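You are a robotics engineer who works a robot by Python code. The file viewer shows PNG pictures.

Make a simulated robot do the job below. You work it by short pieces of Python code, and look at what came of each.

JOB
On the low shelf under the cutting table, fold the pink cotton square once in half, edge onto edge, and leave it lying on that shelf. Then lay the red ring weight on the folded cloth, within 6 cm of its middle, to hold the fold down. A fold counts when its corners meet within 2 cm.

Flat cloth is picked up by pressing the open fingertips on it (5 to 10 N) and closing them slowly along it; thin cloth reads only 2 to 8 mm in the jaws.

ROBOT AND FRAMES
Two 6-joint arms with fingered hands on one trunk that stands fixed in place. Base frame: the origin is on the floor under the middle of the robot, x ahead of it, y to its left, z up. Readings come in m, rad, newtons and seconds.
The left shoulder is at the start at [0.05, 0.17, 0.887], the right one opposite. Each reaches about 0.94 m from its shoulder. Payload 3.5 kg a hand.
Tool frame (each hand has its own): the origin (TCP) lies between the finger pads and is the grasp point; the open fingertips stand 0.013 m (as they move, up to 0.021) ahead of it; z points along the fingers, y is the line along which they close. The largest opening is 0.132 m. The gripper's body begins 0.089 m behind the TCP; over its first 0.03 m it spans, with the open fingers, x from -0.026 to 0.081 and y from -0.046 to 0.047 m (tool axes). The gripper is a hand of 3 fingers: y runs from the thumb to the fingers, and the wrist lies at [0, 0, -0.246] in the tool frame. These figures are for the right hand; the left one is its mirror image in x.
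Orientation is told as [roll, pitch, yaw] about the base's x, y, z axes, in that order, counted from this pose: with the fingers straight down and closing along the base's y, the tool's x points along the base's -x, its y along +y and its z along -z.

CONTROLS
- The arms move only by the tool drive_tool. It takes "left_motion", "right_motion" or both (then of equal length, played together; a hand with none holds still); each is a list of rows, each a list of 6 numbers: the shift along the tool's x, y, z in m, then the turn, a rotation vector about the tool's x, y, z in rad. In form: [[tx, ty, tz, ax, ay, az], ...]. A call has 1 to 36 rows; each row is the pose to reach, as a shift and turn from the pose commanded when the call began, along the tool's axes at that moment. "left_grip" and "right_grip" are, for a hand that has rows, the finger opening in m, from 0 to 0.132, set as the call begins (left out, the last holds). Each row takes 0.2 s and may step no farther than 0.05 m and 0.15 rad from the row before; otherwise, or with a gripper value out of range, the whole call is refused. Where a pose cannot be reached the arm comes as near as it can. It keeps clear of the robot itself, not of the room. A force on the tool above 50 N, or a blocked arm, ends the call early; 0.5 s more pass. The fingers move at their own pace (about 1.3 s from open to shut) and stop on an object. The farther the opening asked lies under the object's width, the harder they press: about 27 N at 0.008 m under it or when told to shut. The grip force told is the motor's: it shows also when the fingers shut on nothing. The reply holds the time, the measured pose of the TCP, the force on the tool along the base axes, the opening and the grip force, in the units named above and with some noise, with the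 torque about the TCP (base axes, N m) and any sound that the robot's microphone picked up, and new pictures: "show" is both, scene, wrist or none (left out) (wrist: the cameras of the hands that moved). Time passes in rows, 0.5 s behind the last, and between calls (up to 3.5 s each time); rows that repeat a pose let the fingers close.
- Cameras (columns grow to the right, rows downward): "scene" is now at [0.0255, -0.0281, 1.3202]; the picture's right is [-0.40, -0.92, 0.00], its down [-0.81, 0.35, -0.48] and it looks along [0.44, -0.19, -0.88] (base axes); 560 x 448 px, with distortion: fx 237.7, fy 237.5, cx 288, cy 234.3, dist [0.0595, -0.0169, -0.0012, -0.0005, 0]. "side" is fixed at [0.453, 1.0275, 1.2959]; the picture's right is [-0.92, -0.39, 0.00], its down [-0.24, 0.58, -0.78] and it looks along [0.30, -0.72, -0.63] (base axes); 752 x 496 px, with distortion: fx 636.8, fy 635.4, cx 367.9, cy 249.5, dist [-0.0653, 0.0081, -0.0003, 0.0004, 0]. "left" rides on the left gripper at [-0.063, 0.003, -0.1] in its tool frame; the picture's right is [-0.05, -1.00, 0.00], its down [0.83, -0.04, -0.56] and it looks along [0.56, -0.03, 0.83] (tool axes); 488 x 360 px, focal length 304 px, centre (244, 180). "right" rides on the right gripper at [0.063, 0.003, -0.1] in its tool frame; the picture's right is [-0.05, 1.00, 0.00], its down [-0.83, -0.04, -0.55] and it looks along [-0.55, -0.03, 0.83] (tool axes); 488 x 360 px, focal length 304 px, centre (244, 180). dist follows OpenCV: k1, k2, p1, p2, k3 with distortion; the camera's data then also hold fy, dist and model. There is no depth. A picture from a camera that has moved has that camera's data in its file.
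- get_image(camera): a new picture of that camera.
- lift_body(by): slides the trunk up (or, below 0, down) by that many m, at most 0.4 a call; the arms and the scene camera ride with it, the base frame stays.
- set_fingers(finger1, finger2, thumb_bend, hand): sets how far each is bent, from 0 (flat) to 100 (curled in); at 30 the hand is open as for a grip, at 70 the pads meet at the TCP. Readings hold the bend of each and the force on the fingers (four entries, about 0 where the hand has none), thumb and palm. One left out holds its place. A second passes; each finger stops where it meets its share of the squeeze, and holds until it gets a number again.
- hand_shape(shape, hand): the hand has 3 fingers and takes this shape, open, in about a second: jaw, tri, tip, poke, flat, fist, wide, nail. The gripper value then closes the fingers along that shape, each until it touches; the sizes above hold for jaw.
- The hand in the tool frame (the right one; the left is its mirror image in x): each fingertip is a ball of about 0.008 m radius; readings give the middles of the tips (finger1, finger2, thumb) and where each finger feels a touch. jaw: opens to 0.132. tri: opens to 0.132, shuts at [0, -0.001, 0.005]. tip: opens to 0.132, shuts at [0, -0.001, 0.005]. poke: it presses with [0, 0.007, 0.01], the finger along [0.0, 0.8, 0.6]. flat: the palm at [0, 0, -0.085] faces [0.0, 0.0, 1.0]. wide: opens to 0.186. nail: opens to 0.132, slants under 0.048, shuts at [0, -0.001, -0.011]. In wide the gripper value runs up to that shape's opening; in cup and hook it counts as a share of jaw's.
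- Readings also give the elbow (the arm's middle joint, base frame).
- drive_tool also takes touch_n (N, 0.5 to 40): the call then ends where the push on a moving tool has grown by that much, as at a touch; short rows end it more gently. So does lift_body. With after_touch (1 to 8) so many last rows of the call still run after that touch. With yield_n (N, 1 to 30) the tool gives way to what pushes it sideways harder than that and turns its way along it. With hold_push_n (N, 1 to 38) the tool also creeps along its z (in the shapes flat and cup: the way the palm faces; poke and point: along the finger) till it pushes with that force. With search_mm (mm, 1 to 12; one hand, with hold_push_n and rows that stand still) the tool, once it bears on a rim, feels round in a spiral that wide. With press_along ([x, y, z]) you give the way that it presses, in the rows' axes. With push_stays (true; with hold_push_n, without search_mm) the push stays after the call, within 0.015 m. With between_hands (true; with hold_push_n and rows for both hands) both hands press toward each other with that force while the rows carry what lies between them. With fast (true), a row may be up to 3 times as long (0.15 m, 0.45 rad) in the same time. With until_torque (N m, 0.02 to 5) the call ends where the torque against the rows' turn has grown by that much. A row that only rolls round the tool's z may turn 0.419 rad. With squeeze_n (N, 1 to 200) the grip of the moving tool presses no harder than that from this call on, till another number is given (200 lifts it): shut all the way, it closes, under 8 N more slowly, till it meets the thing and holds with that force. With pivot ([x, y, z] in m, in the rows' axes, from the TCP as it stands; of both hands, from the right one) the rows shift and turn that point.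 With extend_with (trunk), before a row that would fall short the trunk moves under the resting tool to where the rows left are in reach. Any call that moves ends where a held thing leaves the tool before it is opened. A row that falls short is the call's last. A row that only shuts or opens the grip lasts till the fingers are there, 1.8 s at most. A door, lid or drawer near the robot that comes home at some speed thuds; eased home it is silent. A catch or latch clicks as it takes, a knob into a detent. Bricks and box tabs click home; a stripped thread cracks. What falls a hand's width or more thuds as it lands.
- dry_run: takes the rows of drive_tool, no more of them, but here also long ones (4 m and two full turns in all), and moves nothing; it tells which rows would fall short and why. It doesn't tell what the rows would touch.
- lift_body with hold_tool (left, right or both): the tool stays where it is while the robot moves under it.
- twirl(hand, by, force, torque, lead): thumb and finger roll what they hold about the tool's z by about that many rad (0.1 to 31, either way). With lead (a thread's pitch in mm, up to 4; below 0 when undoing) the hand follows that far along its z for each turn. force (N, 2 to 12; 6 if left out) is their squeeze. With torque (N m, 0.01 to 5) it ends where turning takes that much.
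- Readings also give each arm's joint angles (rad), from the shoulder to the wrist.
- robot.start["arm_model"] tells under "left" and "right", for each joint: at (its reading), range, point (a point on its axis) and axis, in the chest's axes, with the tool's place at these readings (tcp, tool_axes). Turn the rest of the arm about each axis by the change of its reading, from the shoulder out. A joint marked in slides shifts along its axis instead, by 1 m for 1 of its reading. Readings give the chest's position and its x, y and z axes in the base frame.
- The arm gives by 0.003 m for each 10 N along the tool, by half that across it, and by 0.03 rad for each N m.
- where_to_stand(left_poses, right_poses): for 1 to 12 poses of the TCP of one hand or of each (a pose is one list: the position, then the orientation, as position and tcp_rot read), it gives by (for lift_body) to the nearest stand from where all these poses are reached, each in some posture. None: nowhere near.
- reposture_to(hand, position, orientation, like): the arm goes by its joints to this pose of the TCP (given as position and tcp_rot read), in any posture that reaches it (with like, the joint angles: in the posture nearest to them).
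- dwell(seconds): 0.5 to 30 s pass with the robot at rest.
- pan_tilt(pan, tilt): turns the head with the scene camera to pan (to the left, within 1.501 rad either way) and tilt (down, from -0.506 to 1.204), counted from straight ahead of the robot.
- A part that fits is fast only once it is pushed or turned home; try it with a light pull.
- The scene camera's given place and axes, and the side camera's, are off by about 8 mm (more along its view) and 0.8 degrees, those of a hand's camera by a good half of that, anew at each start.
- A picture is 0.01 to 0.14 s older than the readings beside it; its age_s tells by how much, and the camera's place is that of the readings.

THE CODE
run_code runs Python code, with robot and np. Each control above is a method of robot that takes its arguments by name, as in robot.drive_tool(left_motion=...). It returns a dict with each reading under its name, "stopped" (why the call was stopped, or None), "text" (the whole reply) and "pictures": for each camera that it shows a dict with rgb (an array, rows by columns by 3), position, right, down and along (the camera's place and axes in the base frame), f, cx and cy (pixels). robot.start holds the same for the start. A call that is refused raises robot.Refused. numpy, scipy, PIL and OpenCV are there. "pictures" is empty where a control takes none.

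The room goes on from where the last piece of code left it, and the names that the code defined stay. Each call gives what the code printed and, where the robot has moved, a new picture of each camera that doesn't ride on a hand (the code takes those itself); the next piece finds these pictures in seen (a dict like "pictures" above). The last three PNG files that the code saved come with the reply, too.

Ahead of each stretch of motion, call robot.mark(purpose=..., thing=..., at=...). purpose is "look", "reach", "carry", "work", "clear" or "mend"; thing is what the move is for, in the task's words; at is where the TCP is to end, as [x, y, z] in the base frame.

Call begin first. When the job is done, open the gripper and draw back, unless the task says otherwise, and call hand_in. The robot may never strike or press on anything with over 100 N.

Request:
begin()

```text
The code runs in /workdir/runs/start0.
time_s: 0.0
left_position: [0.4833, -0.0355, 0.5474]
left_tcp_rot: [0.0, 0.0, 0.0]
left_wrist_force: [0.0, -0.6, 0.2]
left_ft_torque: [0.02, 0.0, -0.01]
left_gripper_width: 0.1319
left_gripper_force: 0.0
left_shape: jaw
left_bend: [30.0, 30.0, 30.0]
left_finger forces: [0.0, 0.1, 0.1, 0.0, 0.0, 0.1]
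left_fingertips: [[-0.0122, 0.0742, 0.0048], [0.0118, 0.0744, 0.0047], [0.0002, -0.0753, 0.0039]]
left_joint angles: [-0.443, 1.381, 0.0, 0.068, 0.0, -1.381, 2.012]
left_elbow: [0.3937, 0.0064, 0.8107]
right_position: [0.4403, -0.1704, 0.4743]
right_tcp_rot: [-0.001, 0.0, -0.002]
right_wrist_force: [-0.7, 0.4, -0.1]
right_ft_torque: [0.01, -0.01, 0.0]
right_gripper_width: 0.1319
right_gripper_force: 0.0
right_shape: jaw
right_bend: [30.0, 30.0, 30.0]
right_finger forces: [0.0, 0.1, 0.0, 0.0, 0.0, 0.1]
right_fingertips: [[0.0122, 0.0743, 0.0045], [-0.0122, 0.0739, 0.0041], [0.0004, -0.0744, 0.0041]]
right_joint angles: [0.0, 1.171, 0.0, 0.003, 0.0, -1.171, -1.571]
right_elbow: [0.3488, -0.1695, 0.7605]
trunk travel left (down, up): [-0.372, 0.338]
chest position: [0.0006, -0.0004, 0.8862]
chest axes: [[1.0, 0.0, -0.0007], [0.0, 1.0, 0.0003], [0.0007, -0.0003, 1.0]]
head pan, tilt: [-0.407, 1.068]
at 0 s; pictures: scene, side
```

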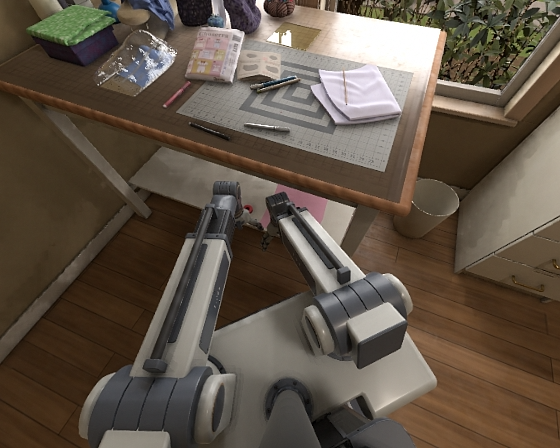

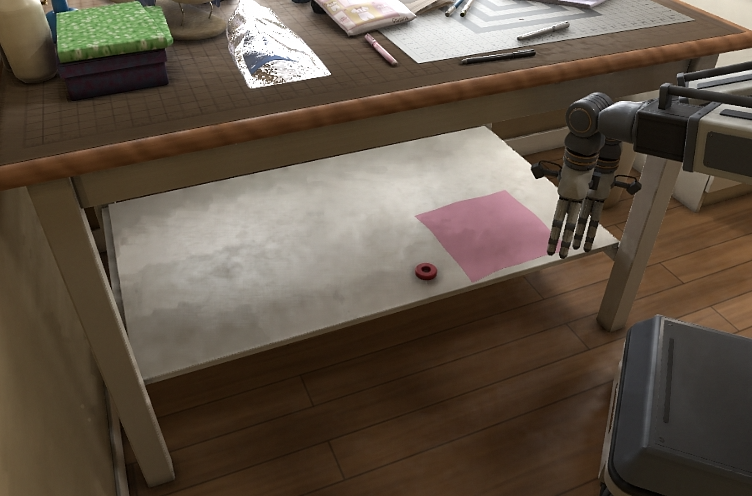

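```python
import json
print(robot.start.keys())
print(json.dumps(robot.start["arm_model"], indent=0, default=str)[:4000])
from PIL import Image
P={}
for c in ["scene","side","left","right"]:
    r=robot.get_image(camera=c)
    print(c, r.keys())
    p=r["pictures"][c]; P[c]=p
    print({k:v for k,v in p.items() if k!='rgb'})
Image.fromarray(P['left']['rgb']).resize((976,720),Image.LANCZOS).save('l.png')
Image.fromarray(P['right']['rgb']).resize((976,720),Image.LANCZOS).save('r.png')
Image.fromarray(P['side']['rgb']).resize((1504,992),Image.LANCZOS).save('s.png')
```

```text
dict_keys(['stopped', 'text', 'time_s', 'left_position', 'left_tcp_rot', 'left_wrist_force', 'left_ft_torque', 'left_gripper_width', 'left_gripper_force', 'left_shape', 'left_bend', 'left_finger forces', 'left_fingertips', 'left_joint angles', 'left_elbow', 'right_position', 'right_tcp_rot', 'right_wrist_force', 'right_ft_torque', 'right_gripper_width', 'right_gripper_force', 'right_shape', 'right_bend', 'right_finger forces', 'right_fingertips', 'right_joint angles', 'right_elbow', 'trunk travel left (down, up)', 'chest position', 'chest axes', 'head pan, tilt', 'pictures', 'arm_model'])
{
"left": {
"at": [
-0.44244,
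1.38073,
0.0,
0.0672,
0.0,
-1.38073,
2.01324
],
"range": [
[
-1.8675,
1.8675
],
[
0.66323,
2.40855
],
[
0.0,
0.0
],
[
0.0,
0.27925
],
[
-2.86234,
2.86234
],
[
-2.00713,
2.00713
],
[
-3.00197,
3.00197
]
],
"point": [
[
0.0495,
0.1702,
-0.1293
],
[
0.0494,
0.1702,
0.0007
],
[
0.3156,
0.0441,
-0.0557
],
[
0.393,
0.0074,
-0.0721
],
[
0.393,
0.0074,
-0.0721
],
[
0.4818,
-0.0346,
-0.091
],
[
0.4818,
-0.0346,
-0.156
]
],
"axis": [
[
-0.0007,
0.0003,
1.0
],
[
-0.4282,
-0.9037,
-0.0001
],
[
0.0,
0.0,
0.0
],
[
0.8876,
-0.4205,
-0.1882
],
[
-0.8876,
0.4205,
0.1882
],
[
-0.4282,
-0.9037,
-0.0001
],
[
-0.0007,
0.0002,
1.0
]
],
"slides": [
false,
false,
false,
true,
false,
false,
false
],
"tcp": [
0.482,
-0.0347,
-0.3373
],
"tool_axes": [
[
-1.0,
0.0,
-0.0007
],
[
0.0,
1.0,
-0.0002
],
[
0.0007,
-0.0002,
-1.0
]
]
},
"right": {
"at": [
0.0,
1.17112,
0.0,
0.00401,
0.0,
-1.17112,
-1.5708
],
"range": [
[
-1.8675,
1.8675
],
[
0.66323,
2.40855
],
[
0.0,
0.0
],
[
0.0,
0.27925
],
[
-2.86234,
2.86234
],
[
-2.00713,
2.00713
],
[
-3.00197,
3.00197
]
],
"point": [
[
0.0495,
-0.1698,
-0.1292
],
[
0.0494,
-0.1698,
0.0008
],
[
0.3258,
-0.1698,
-0.1157
],
[
0.3479,
-0.1698,
-0.1251
],
[
0.3479,
-0.1698,
-0.1251
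],
[
0.4401,
-0.1698,
-0.1639
],
[
0.4401,
-0.1698,
-0.2289
]
],
"axis": [
[
0.0007,
-0.0003,
-1.0
],
[
0.0,
-1.0,
0.0003
],
[
0.0,
0.0,
0.0
],
[
0.9214,
-0.0001,
-0.3885
],
[
0.9214,
-0.0001,
-0.3885
],
[
0.0,
-1.0,
0.0003
],
[
0.0006,
-0.0003,
-1.0
]
],
"slides": [
false,
false,
false,
true,
false,
false,
false
],
"tcp": [
0.4402,
-0.1699,
-0.4103
],
"tool_axes": [
[
-1.0,
0.0,
-0.0006
],
[
0.0,
1.0,
-0.0003
],
[
0.0006,
-0.0003,
-1.0
]
]
}
}
scene dict_keys(['stopped', 'text', 'taken', 'pictures'])
{'position': array([ 0.0255, -0.0281,  1.3202]), 'right': array([-0.395 , -0.9187,  0.    ]), 'down': array([-0.8056,  0.3464, -0.4807]), 'along': array([ 0.4416, -0.1899, -0.8769]), 'f': 237.7, 'cx': 288.0, 'cy': 234.3, 'fy': 237.5, 'dist': array([ 0.0595, -0.0169, -0.0012, -0.0005,  0.    ]), 'model': 'radial', 'age_s': 0.107}
side dict_keys(['stopped', 'text', 'taken', 'pictures'])
{'position': array([0.453 , 1.0275, 1.2959]), 'right': array([-0.9228, -0.3852,  0.    ]), 'down': array([-0.2418,  0.5792, -0.7785]), 'along': array([ 0.2999, -0.7184, -0.6276]), 'f': 636.8, 'cx': 367.9, 'cy': 249.5, 'fy': 635.4, 'dist': array([-0.0653,  0.0081, -0.0003,  0.0004,  0.    ]), 'model': 'radial', 'age_s': 0.129}
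left dict_keys(['stopped', 'text', 'taken', 'pictures'])
{'position': array([ 0.5448, -0.0306,  0.6491]), 'right': array([ 0.0526, -0.9987, -0.    ]), 'down': array([-0.83  , -0.0437,  0.5561]), 'along': array([-0.5553, -0.0292, -0.8311]), 'f': 303.5, 'cx': 244.0, 'cy': 180.0, 'age_s': 0.103}
right dict_keys(['stopped', 'text', 'taken', 'pictures'])
{'position': array([ 0.378 , -0.1666,  0.5748]), 'right': array([ 5.110e-02,  9.986e-01, -2.000e-04]), 'down': array([ 0.8311, -0.0424,  0.5545]), 'along': array([ 0.5537, -0.0284, -0.8322]), 'f': 303.5, 'cx': 244.0, 'cy': 180.0, 'age_s': 0.127}
at 0 s; pictures: l.png, r.png, s.png
```

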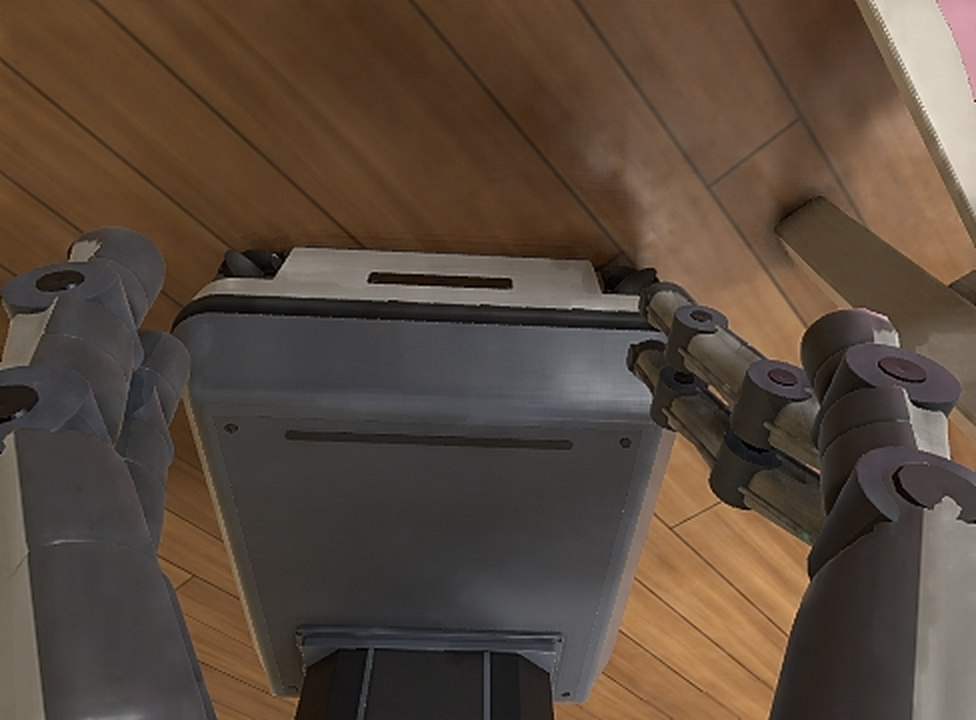

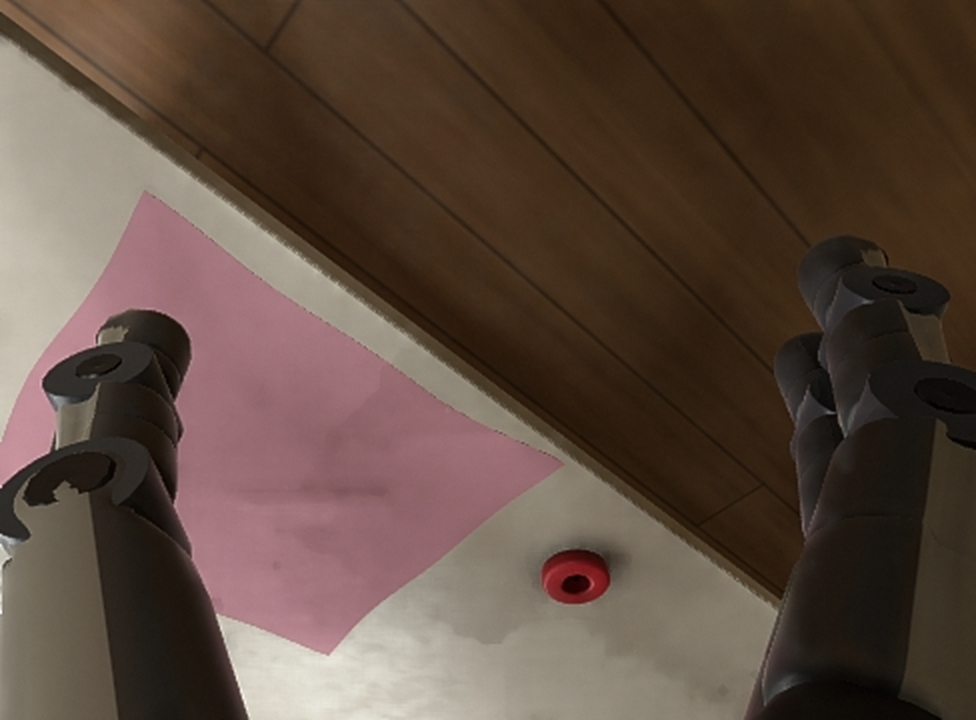

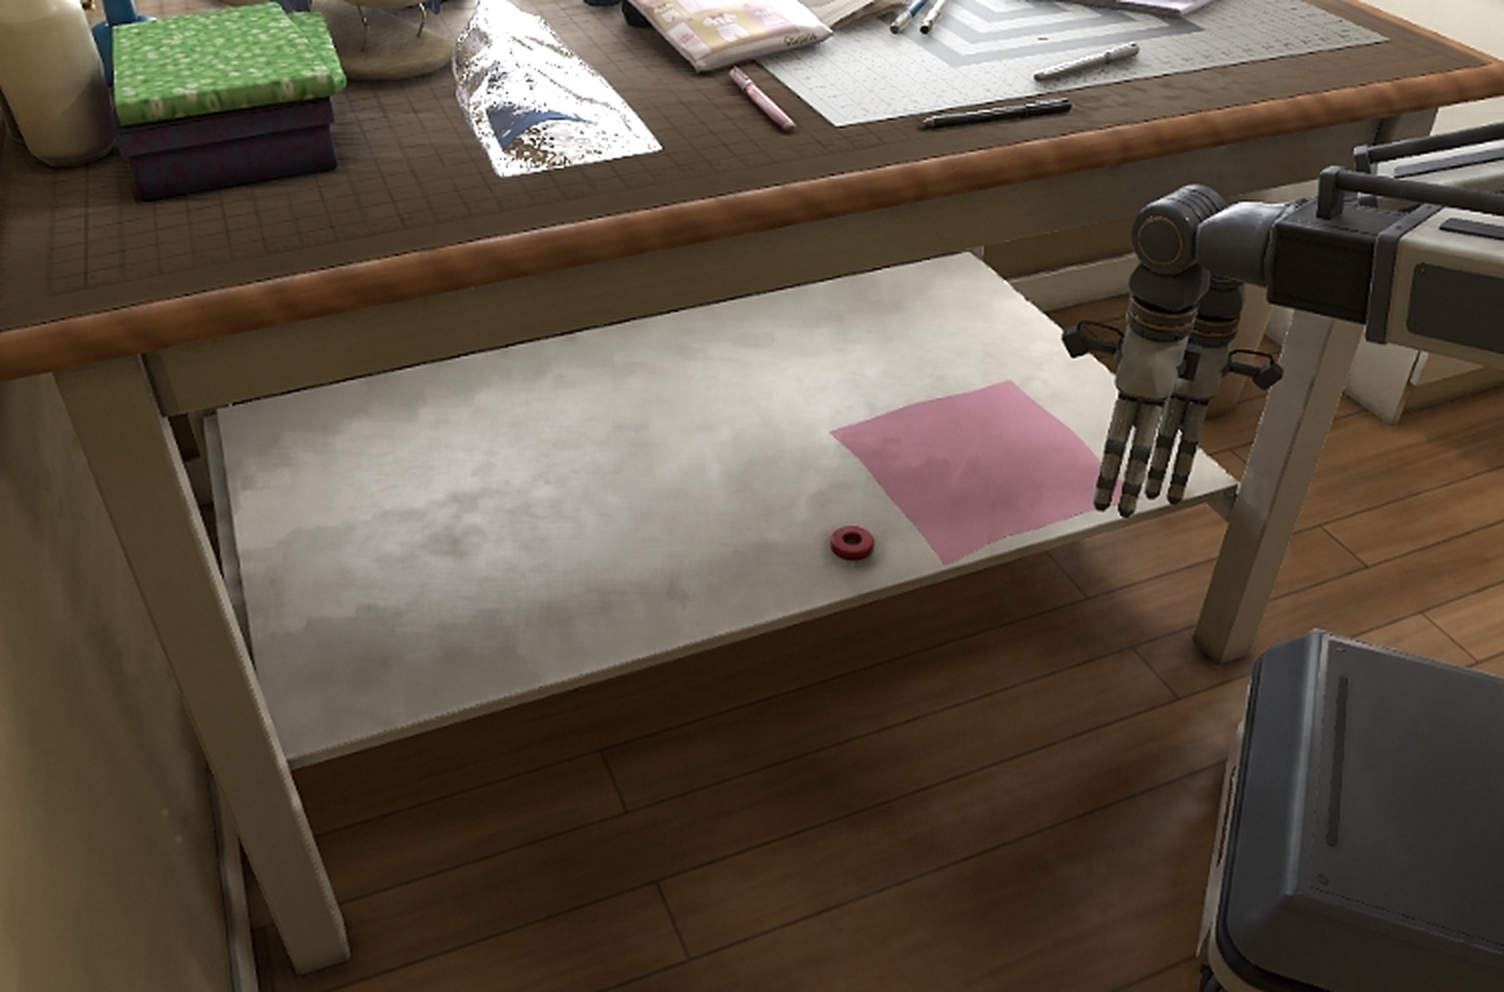

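```python
import cv2
from scipy.spatial.transform import Rotation as Rot
def ray(p,u,v):
    f=p['f']; fy=p.get('fy',f)
    K=np.array([[f,0,p['cx']],[0,fy,p['cy']],[0,0,1.]])
    d=np.array(p.get('dist',np.zeros(5)),float)
    x,y=cv2.undistortPointsIter(np.array([[[u,v]]],float),K,d,None,None,(3,50,1e-9))[0,0]
    r=x*np.array(p['right'])+y*np.array(p['down'])+np.array(p['along'])
    return np.array(p['position']), r/np.linalg.norm(r)
def proj(p,X):
    X=np.atleast_2d(np.array(X,float))-np.array(p['position'])
    Rm=np.array([p['right'],p['down'],p['along']])
    c=X@Rm.T
    f=p['f']; fy=p.get('fy',f)
    K=np.array([[f,0,p['cx']],[0,fy,p['cy']],[0,0,1.]])
    d=np.array(p.get('dist',np.zeros(5)),float)
    return cv2.projectPoints(c,np.zeros(3),np.zeros(3),K,d)[0][:,0]
def onz(p,u,v,z):
    o,r=ray(p,u,v); return o+r*(z-o[2])/r[2]
def tri(obs):
    A=np.zeros((3,3));b=np.zeros(3);rs=[]
    for p,u,v in obs:
        o,r=ray(p,u,v); M=np.eye(3)-np.outer(r,r); A+=M;b+=M@o; rs.append((o,M))
    X=np.linalg.solve(A,b)
    return X,[float(np.linalg.norm(M@(X-o))) for o,M in rs]
np.set_printoptions(precision=4,suppress=True)
S=P['side'];R_=P['right'];SC=P['scene']
print('near-left',tri([(S,945/2,564/2),(R_,564/2,463/2)]))
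print('far-left',tri([(S,830/2,432/2),(R_,329/2,655/2)]))
print('ring',tri([(S,852/2,538/2),(R_,576/2,580/2)]))
def crop(p,x0,y0,x1,y1,s,name):
    im=Image.fromarray(p['rgb']).crop((x0,y0,x1,y1)).resize(((x1-x0)*s,(y1-y0)*s),Image.BICUBIC); im.save(name)
Image.fromarray(SC['rgb']).resize((1680,1344),Image.LANCZOS).save('sc.png')
crop(S,390,150,650,310,5,'s.png')
crop(SC,200,150,400,280,6,'sc2.png')
```

```text
near-left (array([ 0.663 , -0.1291,  0.2716]), [0.002317021927534959, 0.002317021927534938])
far-left (array([ 0.8803, -0.331 ,  0.2734]), [0.0020543896306946473, 0.0020543896306948273])
ring (array([ 0.7779, -0.1194,  0.2812]), [0.0007575234148569647, 0.0007575234148568339])
at 0 s; pictures: sc.png, s.png, sc2.png
```

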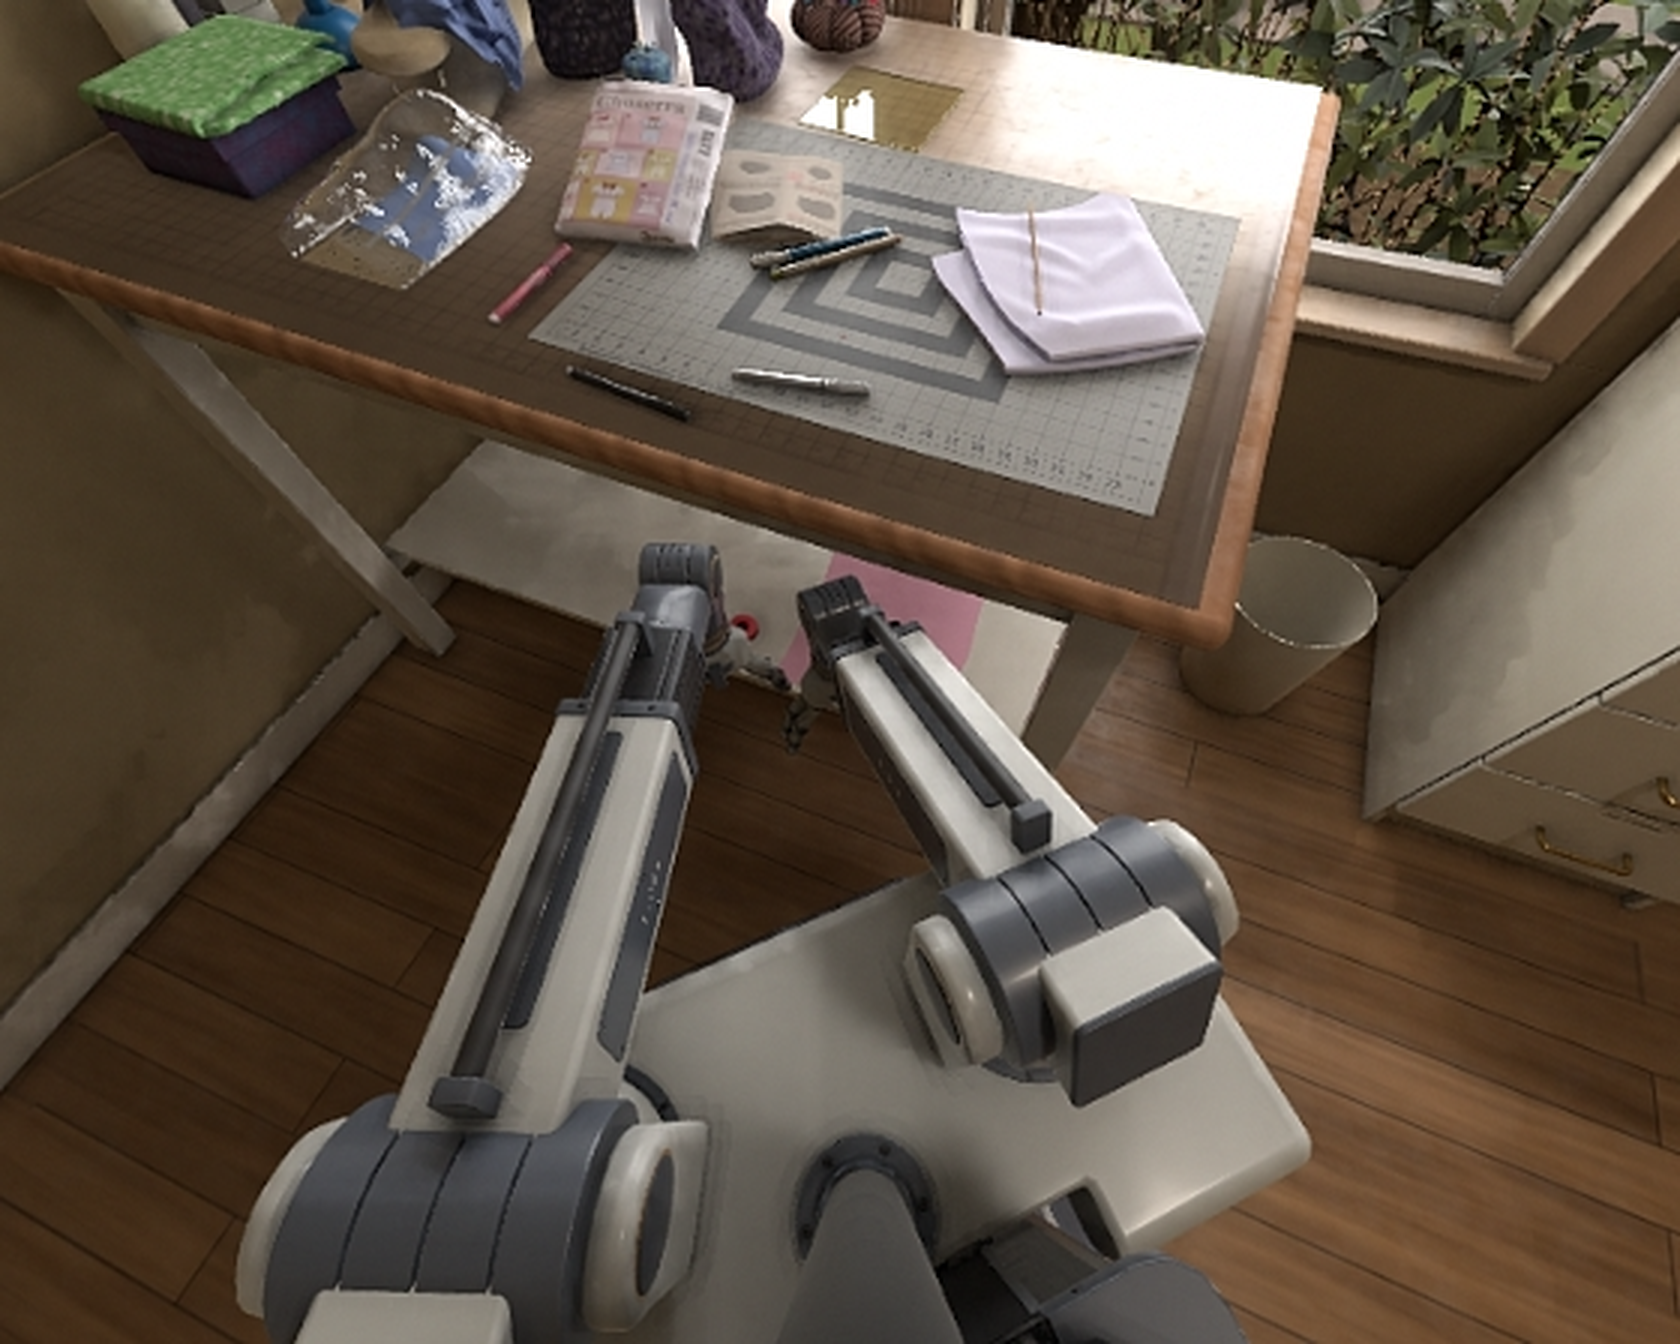

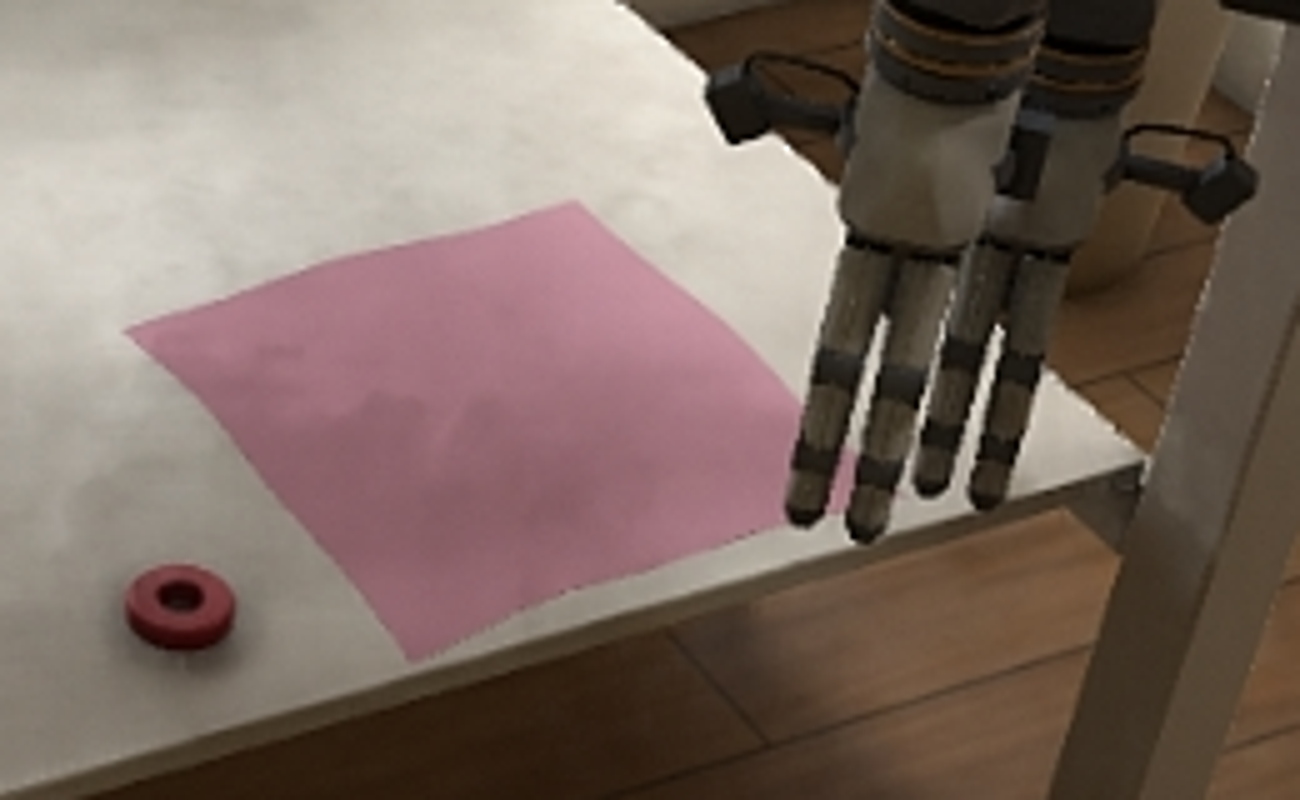

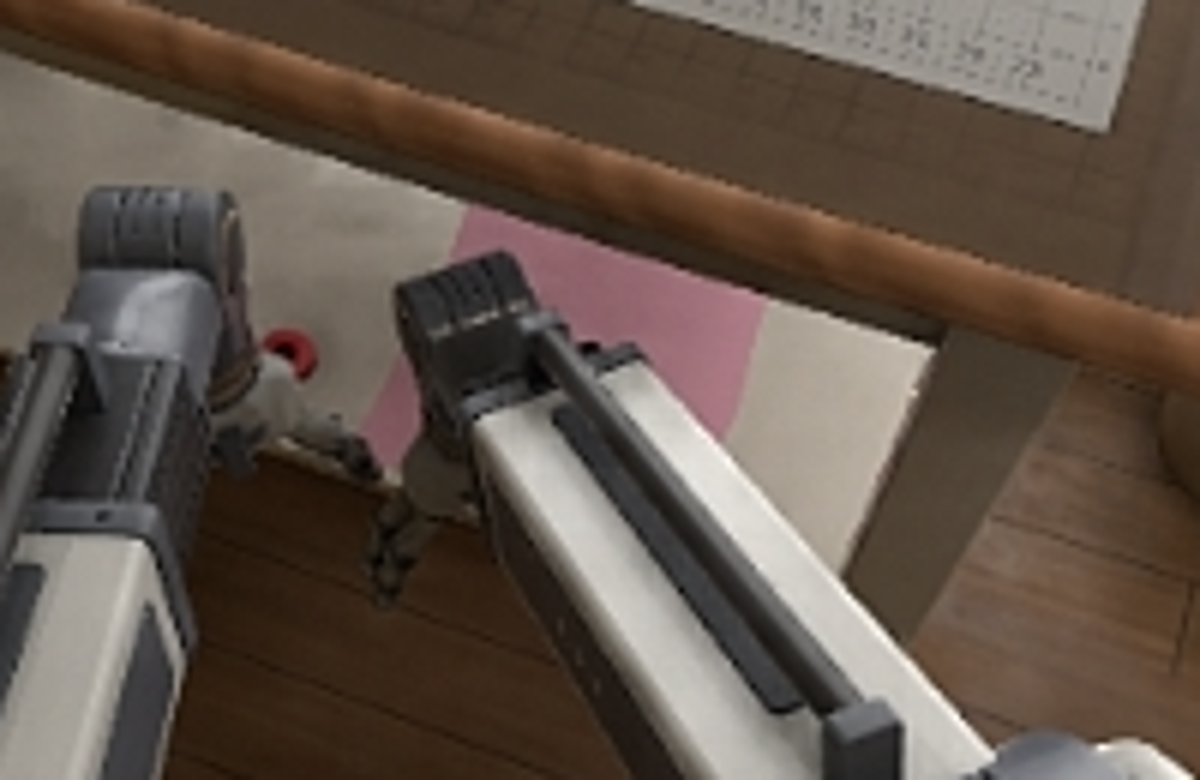

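```python
zs=0.272
def sp(u,v): return (390+(u+0.5)/5-0.5,150+(v+0.5)/5-0.5)
print('side:')
for n,uv in dict(NL=(414,664),FL=(122,330),FR=(577,199),shelfNR=(1146,460),edge1=(0,790),edge2=(700,585)).items():
    print(n,onz(S,*sp(*uv),zs))
print('right:')
for n,uv in dict(NL=(564,463),FL=(329,655),NR=(146,190),e1=(0,32),e2=(740,590)).items():
    print(n,onz(R_,uv[0]/2-.25,uv[1]/2-.25,zs))
print('shelf corners side')
for uv in [(290,762),(218,408),(970,252)]:
    print(onz(S,uv[0]/2,uv[1]/2,zs))
print('table top points')
print('mat NL',tri([(S,836/2,126/2),(SC,529/3,337/3)]))
print('mat NR',tri([(S,1390/2,41/2),(SC,1155/3,515/3)]))
print('pen',tri([(S,921/2,123/2),(SC,568/3,371/3)]))
print('leg foot left',onz(S,300/2,973/2,0),onz(S,348/2,962/2,0))
print('leg foot right',onz(S,1194/2,642/2,0),onz(S,1220/2,662/2,0),onz(S,1252/2,655/2,0))
print('base corner',onz(S,1320/2,632/2,0.3))
crop(S,520,0,752,200,6,'s.png')
crop(S,0,130,260,300,5,'s2.png')
```

```text
side:
NL [ 0.6609 -0.1247  0.272 ]
FL [ 0.8827 -0.3304  0.272 ]
FR [ 0.6814 -0.5564  0.272 ]
shelfNR [ 0.3466 -0.429   0.272 ]
edge1 [0.8139 0.0333 0.272 ]
edge2 [ 0.5447 -0.2368  0.272 ]
right:
NL [ 0.6651 -0.1303  0.272 ]
FL [ 0.8853 -0.334   0.272 ]
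NR [ 0.4673 -0.3444  0.272 ]
e1 [ 0.3948 -0.383   0.272 ]
e2 [0.8104 0.013  0.272 ]
shelf corners side
[1.199  0.4308 0.272 ]
[ 1.7023 -0.0513  0.272 ]
[ 0.8333 -0.9155  0.272 ]
table top points
mat NL (array([0.7805, 0.0136, 0.8549]), [0.0028025535816668013, 0.002802553581666805])
mat NR (array([ 0.3282, -0.4275,  0.8594]), [0.0010991563700036005, 0.0010991563700034014])
pen (array([ 0.7109, -0.0108,  0.8591]), [0.0034696445985166113, 0.0034696445985165684])
leg foot left [1.1963 0.516  0.    ] [1.1547 0.4827 0.    ]
leg foot right [ 0.3398 -0.4067  0.    ] [ 0.3003 -0.38    0.    ] [ 0.259  -0.4116  0.    ]
base corner [ 0.2356 -0.1447  0.3   ]
at 0 s; pictures: s.png, s2.png
```

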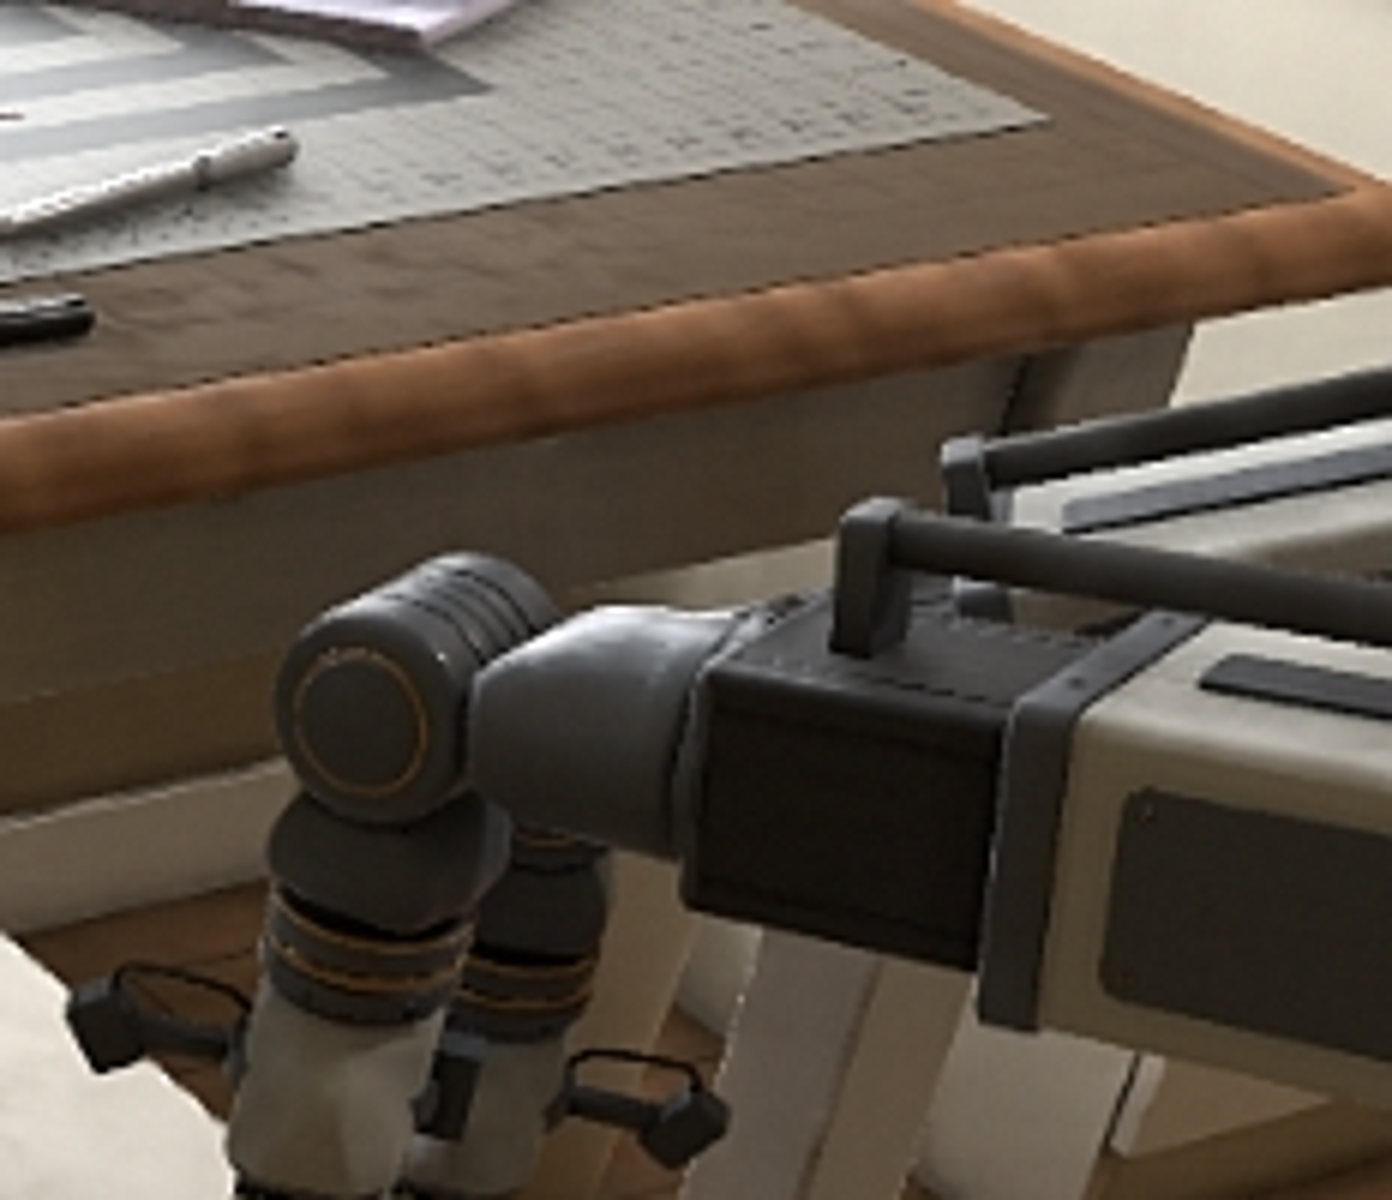

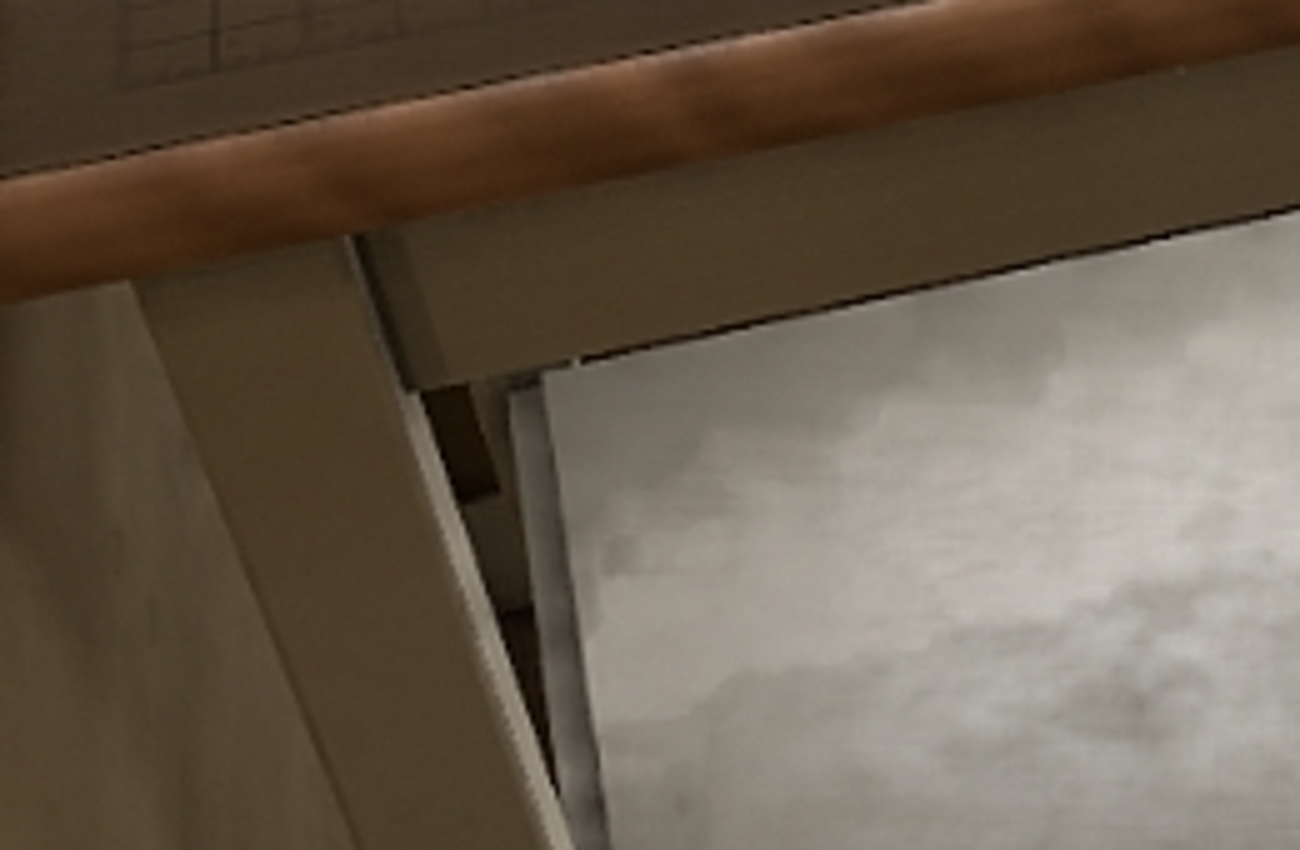

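```python
U=np.array([1,1,0])/2**.5; V=np.array([1,-1,0])/2**.5; Z=np.array([0,0,1.])
def W(u,v,z): return u*U+v*V+z*Z
def T(X): X=np.array(X); return np.array([X@U,X@V,X@Z]).T
def topview(p,z,u0=0.55,u1=-0.05,v0=0.95,v1=0.5,res=0.0005,grid=True):
    us=np.arange(u0,u1,-res); vs=np.arange(v0,v1,-res)
    uu,vv=np.meshgrid(us,vs)
    X=uu[...,None]*U+vv[...,None]*V+z*Z
    Xc=(X-np.array(p['position']))@np.array([p['right'],p['down'],p['along']]).T
    x=Xc[...,0]/Xc[...,2]; y=Xc[...,1]/Xc[...,2]
    k1,k2,p1,p2,k3=p.get('dist',np.zeros(5)); r2=x*x+y*y; g=1+k1*r2+k2*r2**2+k3*r2**3
    xd=x*g+2*p1*x*y+p2*(r2+2*x*x); yd=y*g+p1*(r2+2*y*y)+2*p2*x*y
    mx=(p['f']*xd+p['cx']).astype(np.float32); my=(p.get('fy',p['f'])*yd+p['cy']).astype(np.float32)
    mx[Xc[...,2]<=0.01]=-10
    im=cv2.remap(np.ascontiguousarray(p['rgb']),mx,my,cv2.INTER_CUBIC)
    if grid:
        ov=im.copy()
        for u in np.arange(np.ceil(u1/0.05)*0.05,u0+1e-9,0.05):
            c=int(round((u0-u)/res)); cv2.line(ov,(c,0),(c,im.shape[0]),(0,255,255),1); cv2.putText(im,'%.2f'%u,(c+2,12),0,0.45,(255,255,0),1)
        for v in np.arange(np.ceil(v1/0.05)*0.05,v0+1e-9,0.05):
            c=int(round((v0-v)/res)); cv2.line(ov,(0,c),(im.shape[1],c),(0,255,255),1); cv2.putText(im,'%.2f'%v,(2,c-2),0,0.45,(255,255,0),1)
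        im=cv2.addWeighted(im,0.75,ov,0.25,0)
    return im
Image.fromarray(topview(S,zs)).save('ts.png'); Image.fromarray(topview(R_,zs)).save('tr.png')
def onv(p,u,v,v0):
    o,r=ray(p,u,v); return T(o+r*(v0-o@V)/(r@V))
for v0 in (0.475,0.49,0.505):
    print(v0,'apron bottom',onv(S,420/5,130+390/5,v0),onv(S,1290/5,130+212/5,v0),onv(S,520+0/6,700/6,v0),onv(S,520+800/6,548/6,v0))
print('top edge',T(onz(S,520,420/6,0.857)),T(onz(S,520+1340/6,190/6,0.857)))
print('scene: top front edge',T(onz(SC,200+600/6,150+195/6,0.845)),T(onz(SC,200+1100/6,150+365/6,0.845)))
# apron lower edge seen by both cameras
o1,r1=ray(SC,200+500/6,150+205/6); o2,r2=ray(S,520+0/6,700/6)
A=np.array([[r1@V,-r2@V],[r1[2],-r2[2]]]); t=np.linalg.solve(A,[(o2-o1)@V,(o2-o1)[2]]); print('apron edge',T(o1+t[0]*r1))
print('leg', onv(S,520+1000/6,430/6,0.48),onv(S,520+880/6,960/6,0.48),onv(S,520+750/6,940/6,0.535), onv(SC,200+950/6,150+330/6,0.48))
```

```text
0.475 apron bottom [1.1477 0.475  0.7502] [0.8773 0.475  0.7476] [0.3798 0.475  0.7515] [0.0589 0.475  0.7489]
0.49 apron bottom [1.1494 0.49   0.7409] [0.8744 0.49   0.7383] [0.3684 0.49   0.7422] [0.0421 0.49   0.7396]
0.505 apron bottom [1.1511 0.505  0.7316] [0.8715 0.505  0.729 ] [0.3571 0.505  0.7329] [0.0252 0.505  0.7303]
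top edge [0.4124 0.4524 0.857 ] [-0.1252  0.4576  0.857 ]
scene: top front edge [0.1223 0.433  0.845 ] [-0.0932  0.4234  0.845 ]
apron edge [0.1964 0.4956 0.7387]
leg [-0.0254  0.48    0.7767] [-0.0511  0.48    0.5602] [-0.0428  0.535   0.5404] [-0.0393  0.48    0.7683]
at 0 s; pictures: ts.png, tr.png
```

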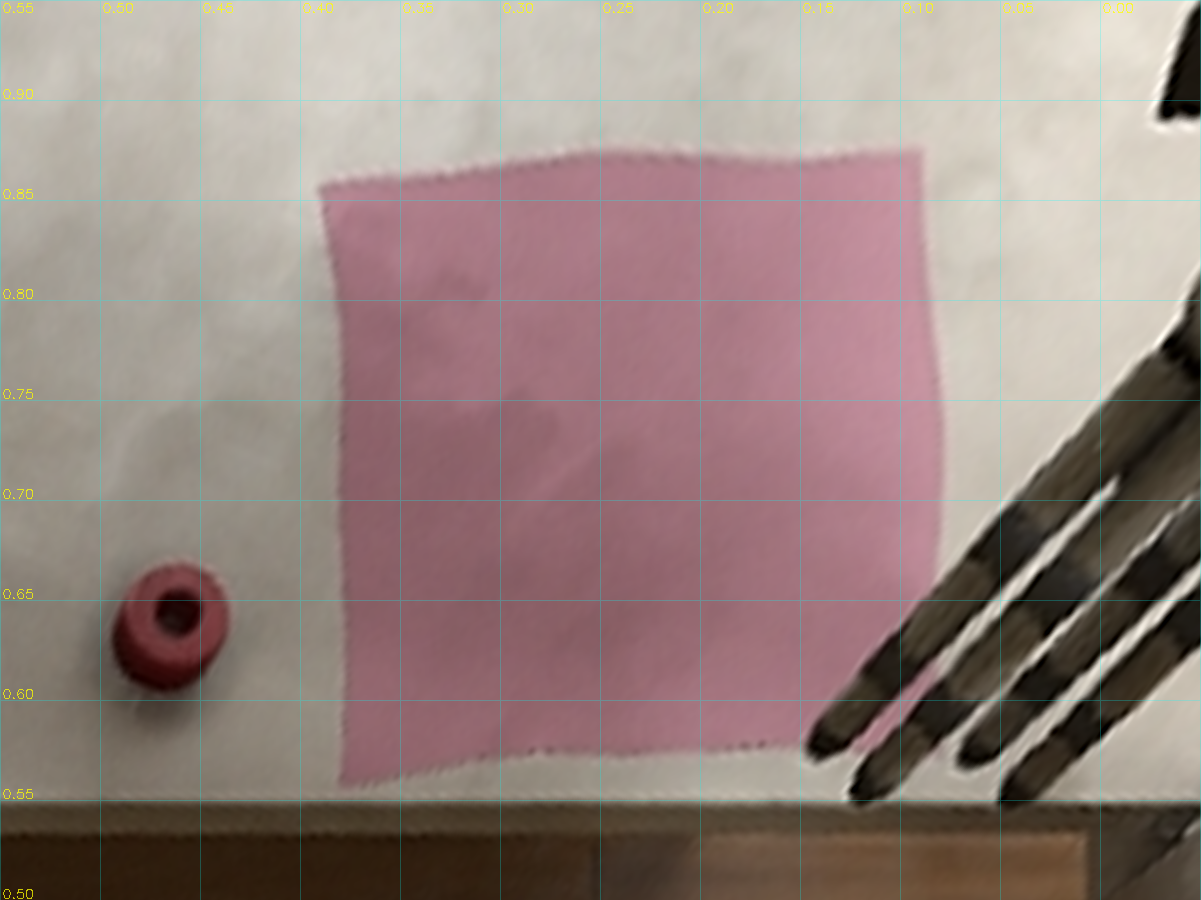

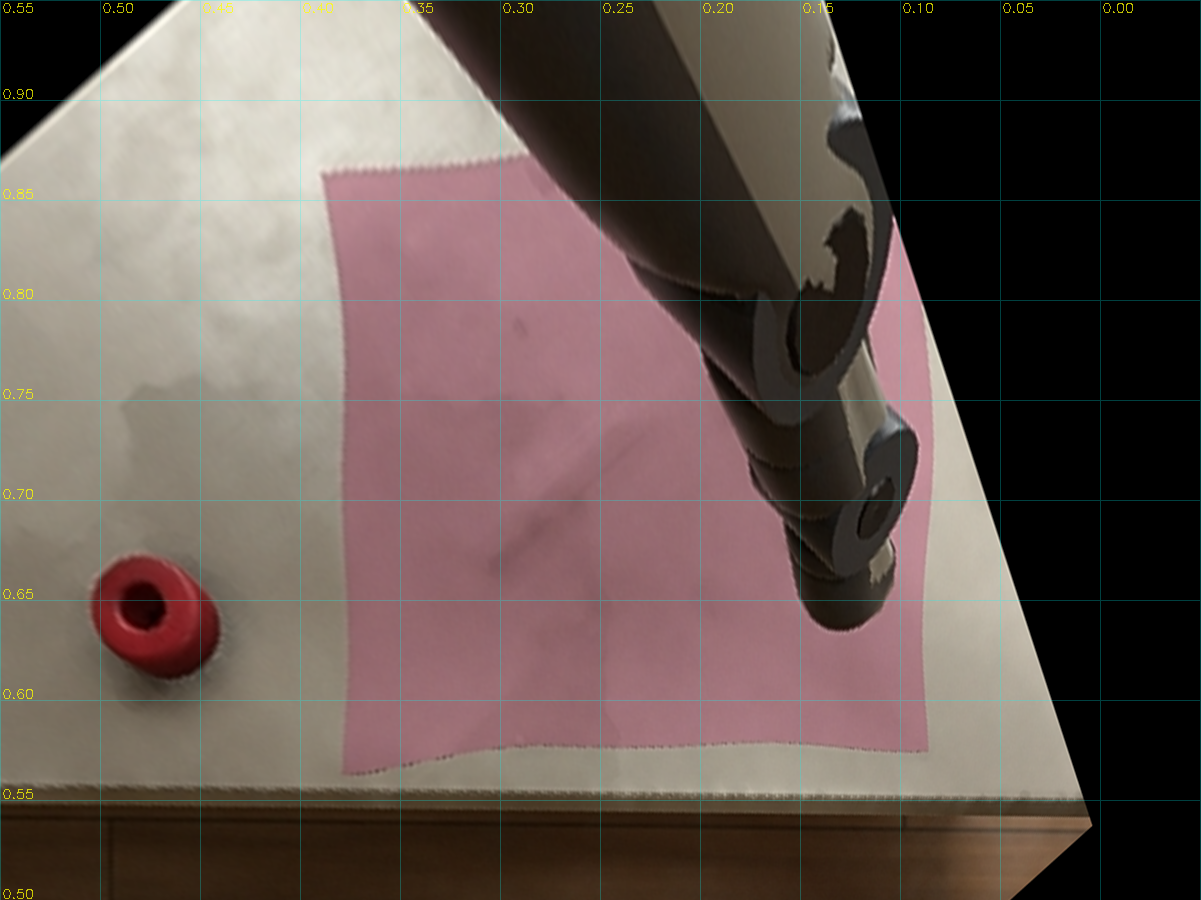

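```python
R0=np.diag([-1.,1,-1])
def Rrpy(r): return Rot.from_euler('xyz',r).as_matrix()@R0
def rpy(R): return Rot.from_matrix(R@R0).as_euler('xyz')
def Rt(tilt=0,roll=0,yaw=0):
    # closing along u; tilt>0: fingers point to +v ; roll>0: fingers point to +u ; yaw about z (deg)
    Rb=Rot.from_euler('z',-45,degrees=True).as_matrix()@R0
    return (Rot.from_rotvec(Z*np.radians(yaw))*Rot.from_rotvec(V*np.radians(roll))*Rot.from_rotvec(-U*np.radians(tilt))).as_matrix()@Rb
print('z axis',T(Rt(15,0)[:,2]),T(Rt(0,15)[:,2]),'y',T(Rt()[:,1]),'x',T(Rt()[:,0]))
last=robot.start
cmd={h:(np.array(last[h+'_position']),Rrpy(last[h+'_tcp_rot'])) for h in('left','right')}
def meas(h,r=None):
    r=r or last
    return np.array(r[h+'_position']),Rrpy(r[h+'_tcp_rot'])
def rows_for(h,poses,base=None):
    p0,Rb=base or cmd[h]
    return [list(map(float,np.r_[Rb.T@(p-p0),Rot.from_matrix(Rb.T@R).as_rotvec()])) for p,R in poses]
def ease(n): 
    t=np.arange(1,n+1)/n; return 0.5*(t+t*t*(3-2*t))
def slerp(Ra,Rb,s): return Ra@Rot.from_rotvec(s*Rot.from_matrix(Ra.T@Rb).as_rotvec()).as_matrix()
def bez(pts,s):
    pts=[np.array(p,float) for p in pts]
    while len(pts)>1: pts=[a+(b-a)*s for a,b in zip(pts[:-1],pts[1:])]
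    return pts[0]
def path(start,ctrl,Rend,n):
    return [(bez([start[0]]+list(ctrl),s),slerp(start[1],Rend,s)) for s in ease(n)]
def segd(a0,a1,b0,b1):
    s=np.linspace(0,1,40)[:,None]; A=a0+(a1-a0)*s; B=b0+(b1-b0)*s
    return np.min(np.linalg.norm(A[:,None]-B[None],axis=2))
def armgeo(h,pose,zsh):
    sh=np.array([0.05,0.17 if h=='left' else -0.17,zsh]); w=pose[0]-0.246*pose[1][:,2]
    d=w-sh; L=np.linalg.norm(d); d/=L; up=Z-d*(Z@d); up/=np.linalg.norm(up)
    return sh,w,L,d,up
def check(pl,pr,zsh):
    out={}
    G={}
    for h,p in(('left',pl),('right',pr)):
        sh,w,L,d,up=armgeo(h,p,zsh); G[h]=(sh,w,p[0])
        pts=[T(sh+d*s+up*0.10) for s in np.linspace(0.05,L-0.10,30)]+[T(w+up*0.04),T(w+d*0.04),T(w+(d+up)*0.028)]
        def boxd(q,v0,v1,z0,z1): return np.hypot(max(v0-q[1],0,q[1]-v1),max(z0-q[2],0,q[2]-z1))
        ap=min(min(boxd(q,0.485,0.52,0.735,0.86),boxd(q,0.425,1.2,0.815,0.86)) for q in pts)
        leg=segd(sh*[1,1,0],w*[1,1,0],W(-0.043,0.478,0),W(-0.043,0.478,0))
        out[h]='L=%.3f apron=%.3f leg=%.3f'%(L,ap,leg)
    dd=min(segd(G['left'][i],G['left'][i+1],G['right'][j],G['right'][j+1]) for i in(0,1) for j in(0,1))
    return 'left %s | right %s | arms %.3f'%(out['left'],out['right'],dd)
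n=10
pr=path(cmd['right'],[W(0.195,0.46,0.385),W(0.205,0.545,0.385)],Rt(15),n)
pl=path(cmd['left'],[W(0.325,0.38,0.45),W(0.33,0.43,0.39)],Rt(15),n)
for a,b in zip(pl,pr): print(check(a,b,0.887))
for z in (0.8,0.7,0.62,0.57): print(z,check(pl[-1],pr[-1],z))
print(robot.dry_run(left_motion=rows_for('left',pl),right_motion=rows_for('right',pr))['text'])
print('pinch',check((W(0.234,0.597,0.293),Rt(18,3)),(W(0.24,0.838,0.293),Rt(15,3)),0.57))
print('apex',check((W(0.31,0.597,0.40),Rt(18,10)),(W(0.315,0.838,0.40),Rt(15,22)),0.57))
print('end',check((W(0.185,0.597,0.30),Rt(18,0)),(W(0.19,0.838,0.30),Rt(15,8)),0.57))
```

```text
z axis [ 0.      0.2588 -0.9659] [ 0.2588  0.     -0.9659] y [1. 0. 0.] x [ 0. -1.  0.]
left L=0.489 apron=0.031 leg=0.376 | right L=0.428 apron=0.028 leg=0.198 | arms 0.143
left L=0.490 apron=0.043 leg=0.377 | right L=0.434 apron=0.025 leg=0.197 | arms 0.144
left L=0.494 apron=0.061 leg=0.378 | right L=0.442 apron=0.021 leg=0.196 | arms 0.146
left L=0.498 apron=0.076 leg=0.379 | right L=0.451 apron=0.021 leg=0.195 | arms 0.148
left L=0.505 apron=0.092 leg=0.380 | right L=0.462 apron=0.026 leg=0.193 | arms 0.151
left L=0.514 apron=0.100 leg=0.382 | right L=0.473 apron=0.029 leg=0.191 | arms 0.153
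left L=0.524 apron=0.108 leg=0.384 | right L=0.484 apron=0.029 leg=0.189 | arms 0.156
left L=0.533 apron=0.110 leg=0.386 | right L=0.494 apron=0.028 leg=0.187 | arms 0.160
left L=0.542 apron=0.110 leg=0.387 | right L=0.503 apron=0.026 leg=0.185 | arms 0.163
left L=0.549 apron=0.110 leg=0.388 | right L=0.510 apron=0.023 leg=0.183 | arms 0.166
0.8 left L=0.514 apron=0.124 leg=0.388 | right L=0.471 apron=0.045 leg=0.183 | arms 0.166
0.7 left L=0.489 apron=0.122 leg=0.388 | right L=0.443 apron=0.064 leg=0.183 | arms 0.166
0.62 left L=0.484 apron=0.122 leg=0.388 | right L=0.436 apron=0.072 leg=0.183 | arms 0.166
0.57 left L=0.487 apron=0.122 leg=0.388 | right L=0.439 apron=0.073 leg=0.183 | arms 0.166
every row is in reach
left fingertips at the last pose, as now bent (base frame): [[0.598, -0.027, 0.39], [0.581, -0.01, 0.383], [0.484, -0.124, 0.387]]
right fingertips at the last pose, as now bent (base frame): [[0.576, -0.18, 0.378], [0.592, -0.196, 0.385], [0.479, -0.294, 0.382]]
pinch left L=0.611 apron=0.116 leg=0.259 | right L=0.694 apron=0.086 leg=0.108 | arms 0.110
apex left L=0.619 apron=0.065 leg=0.299 | right L=0.694 apron=0.035 leg=0.107 | arms 0.153
end left L=0.608 apron=0.111 leg=0.226 | right L=0.665 apron=0.083 leg=0.079 | arms 0.119
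at 0 s; pictures: scene, side
```

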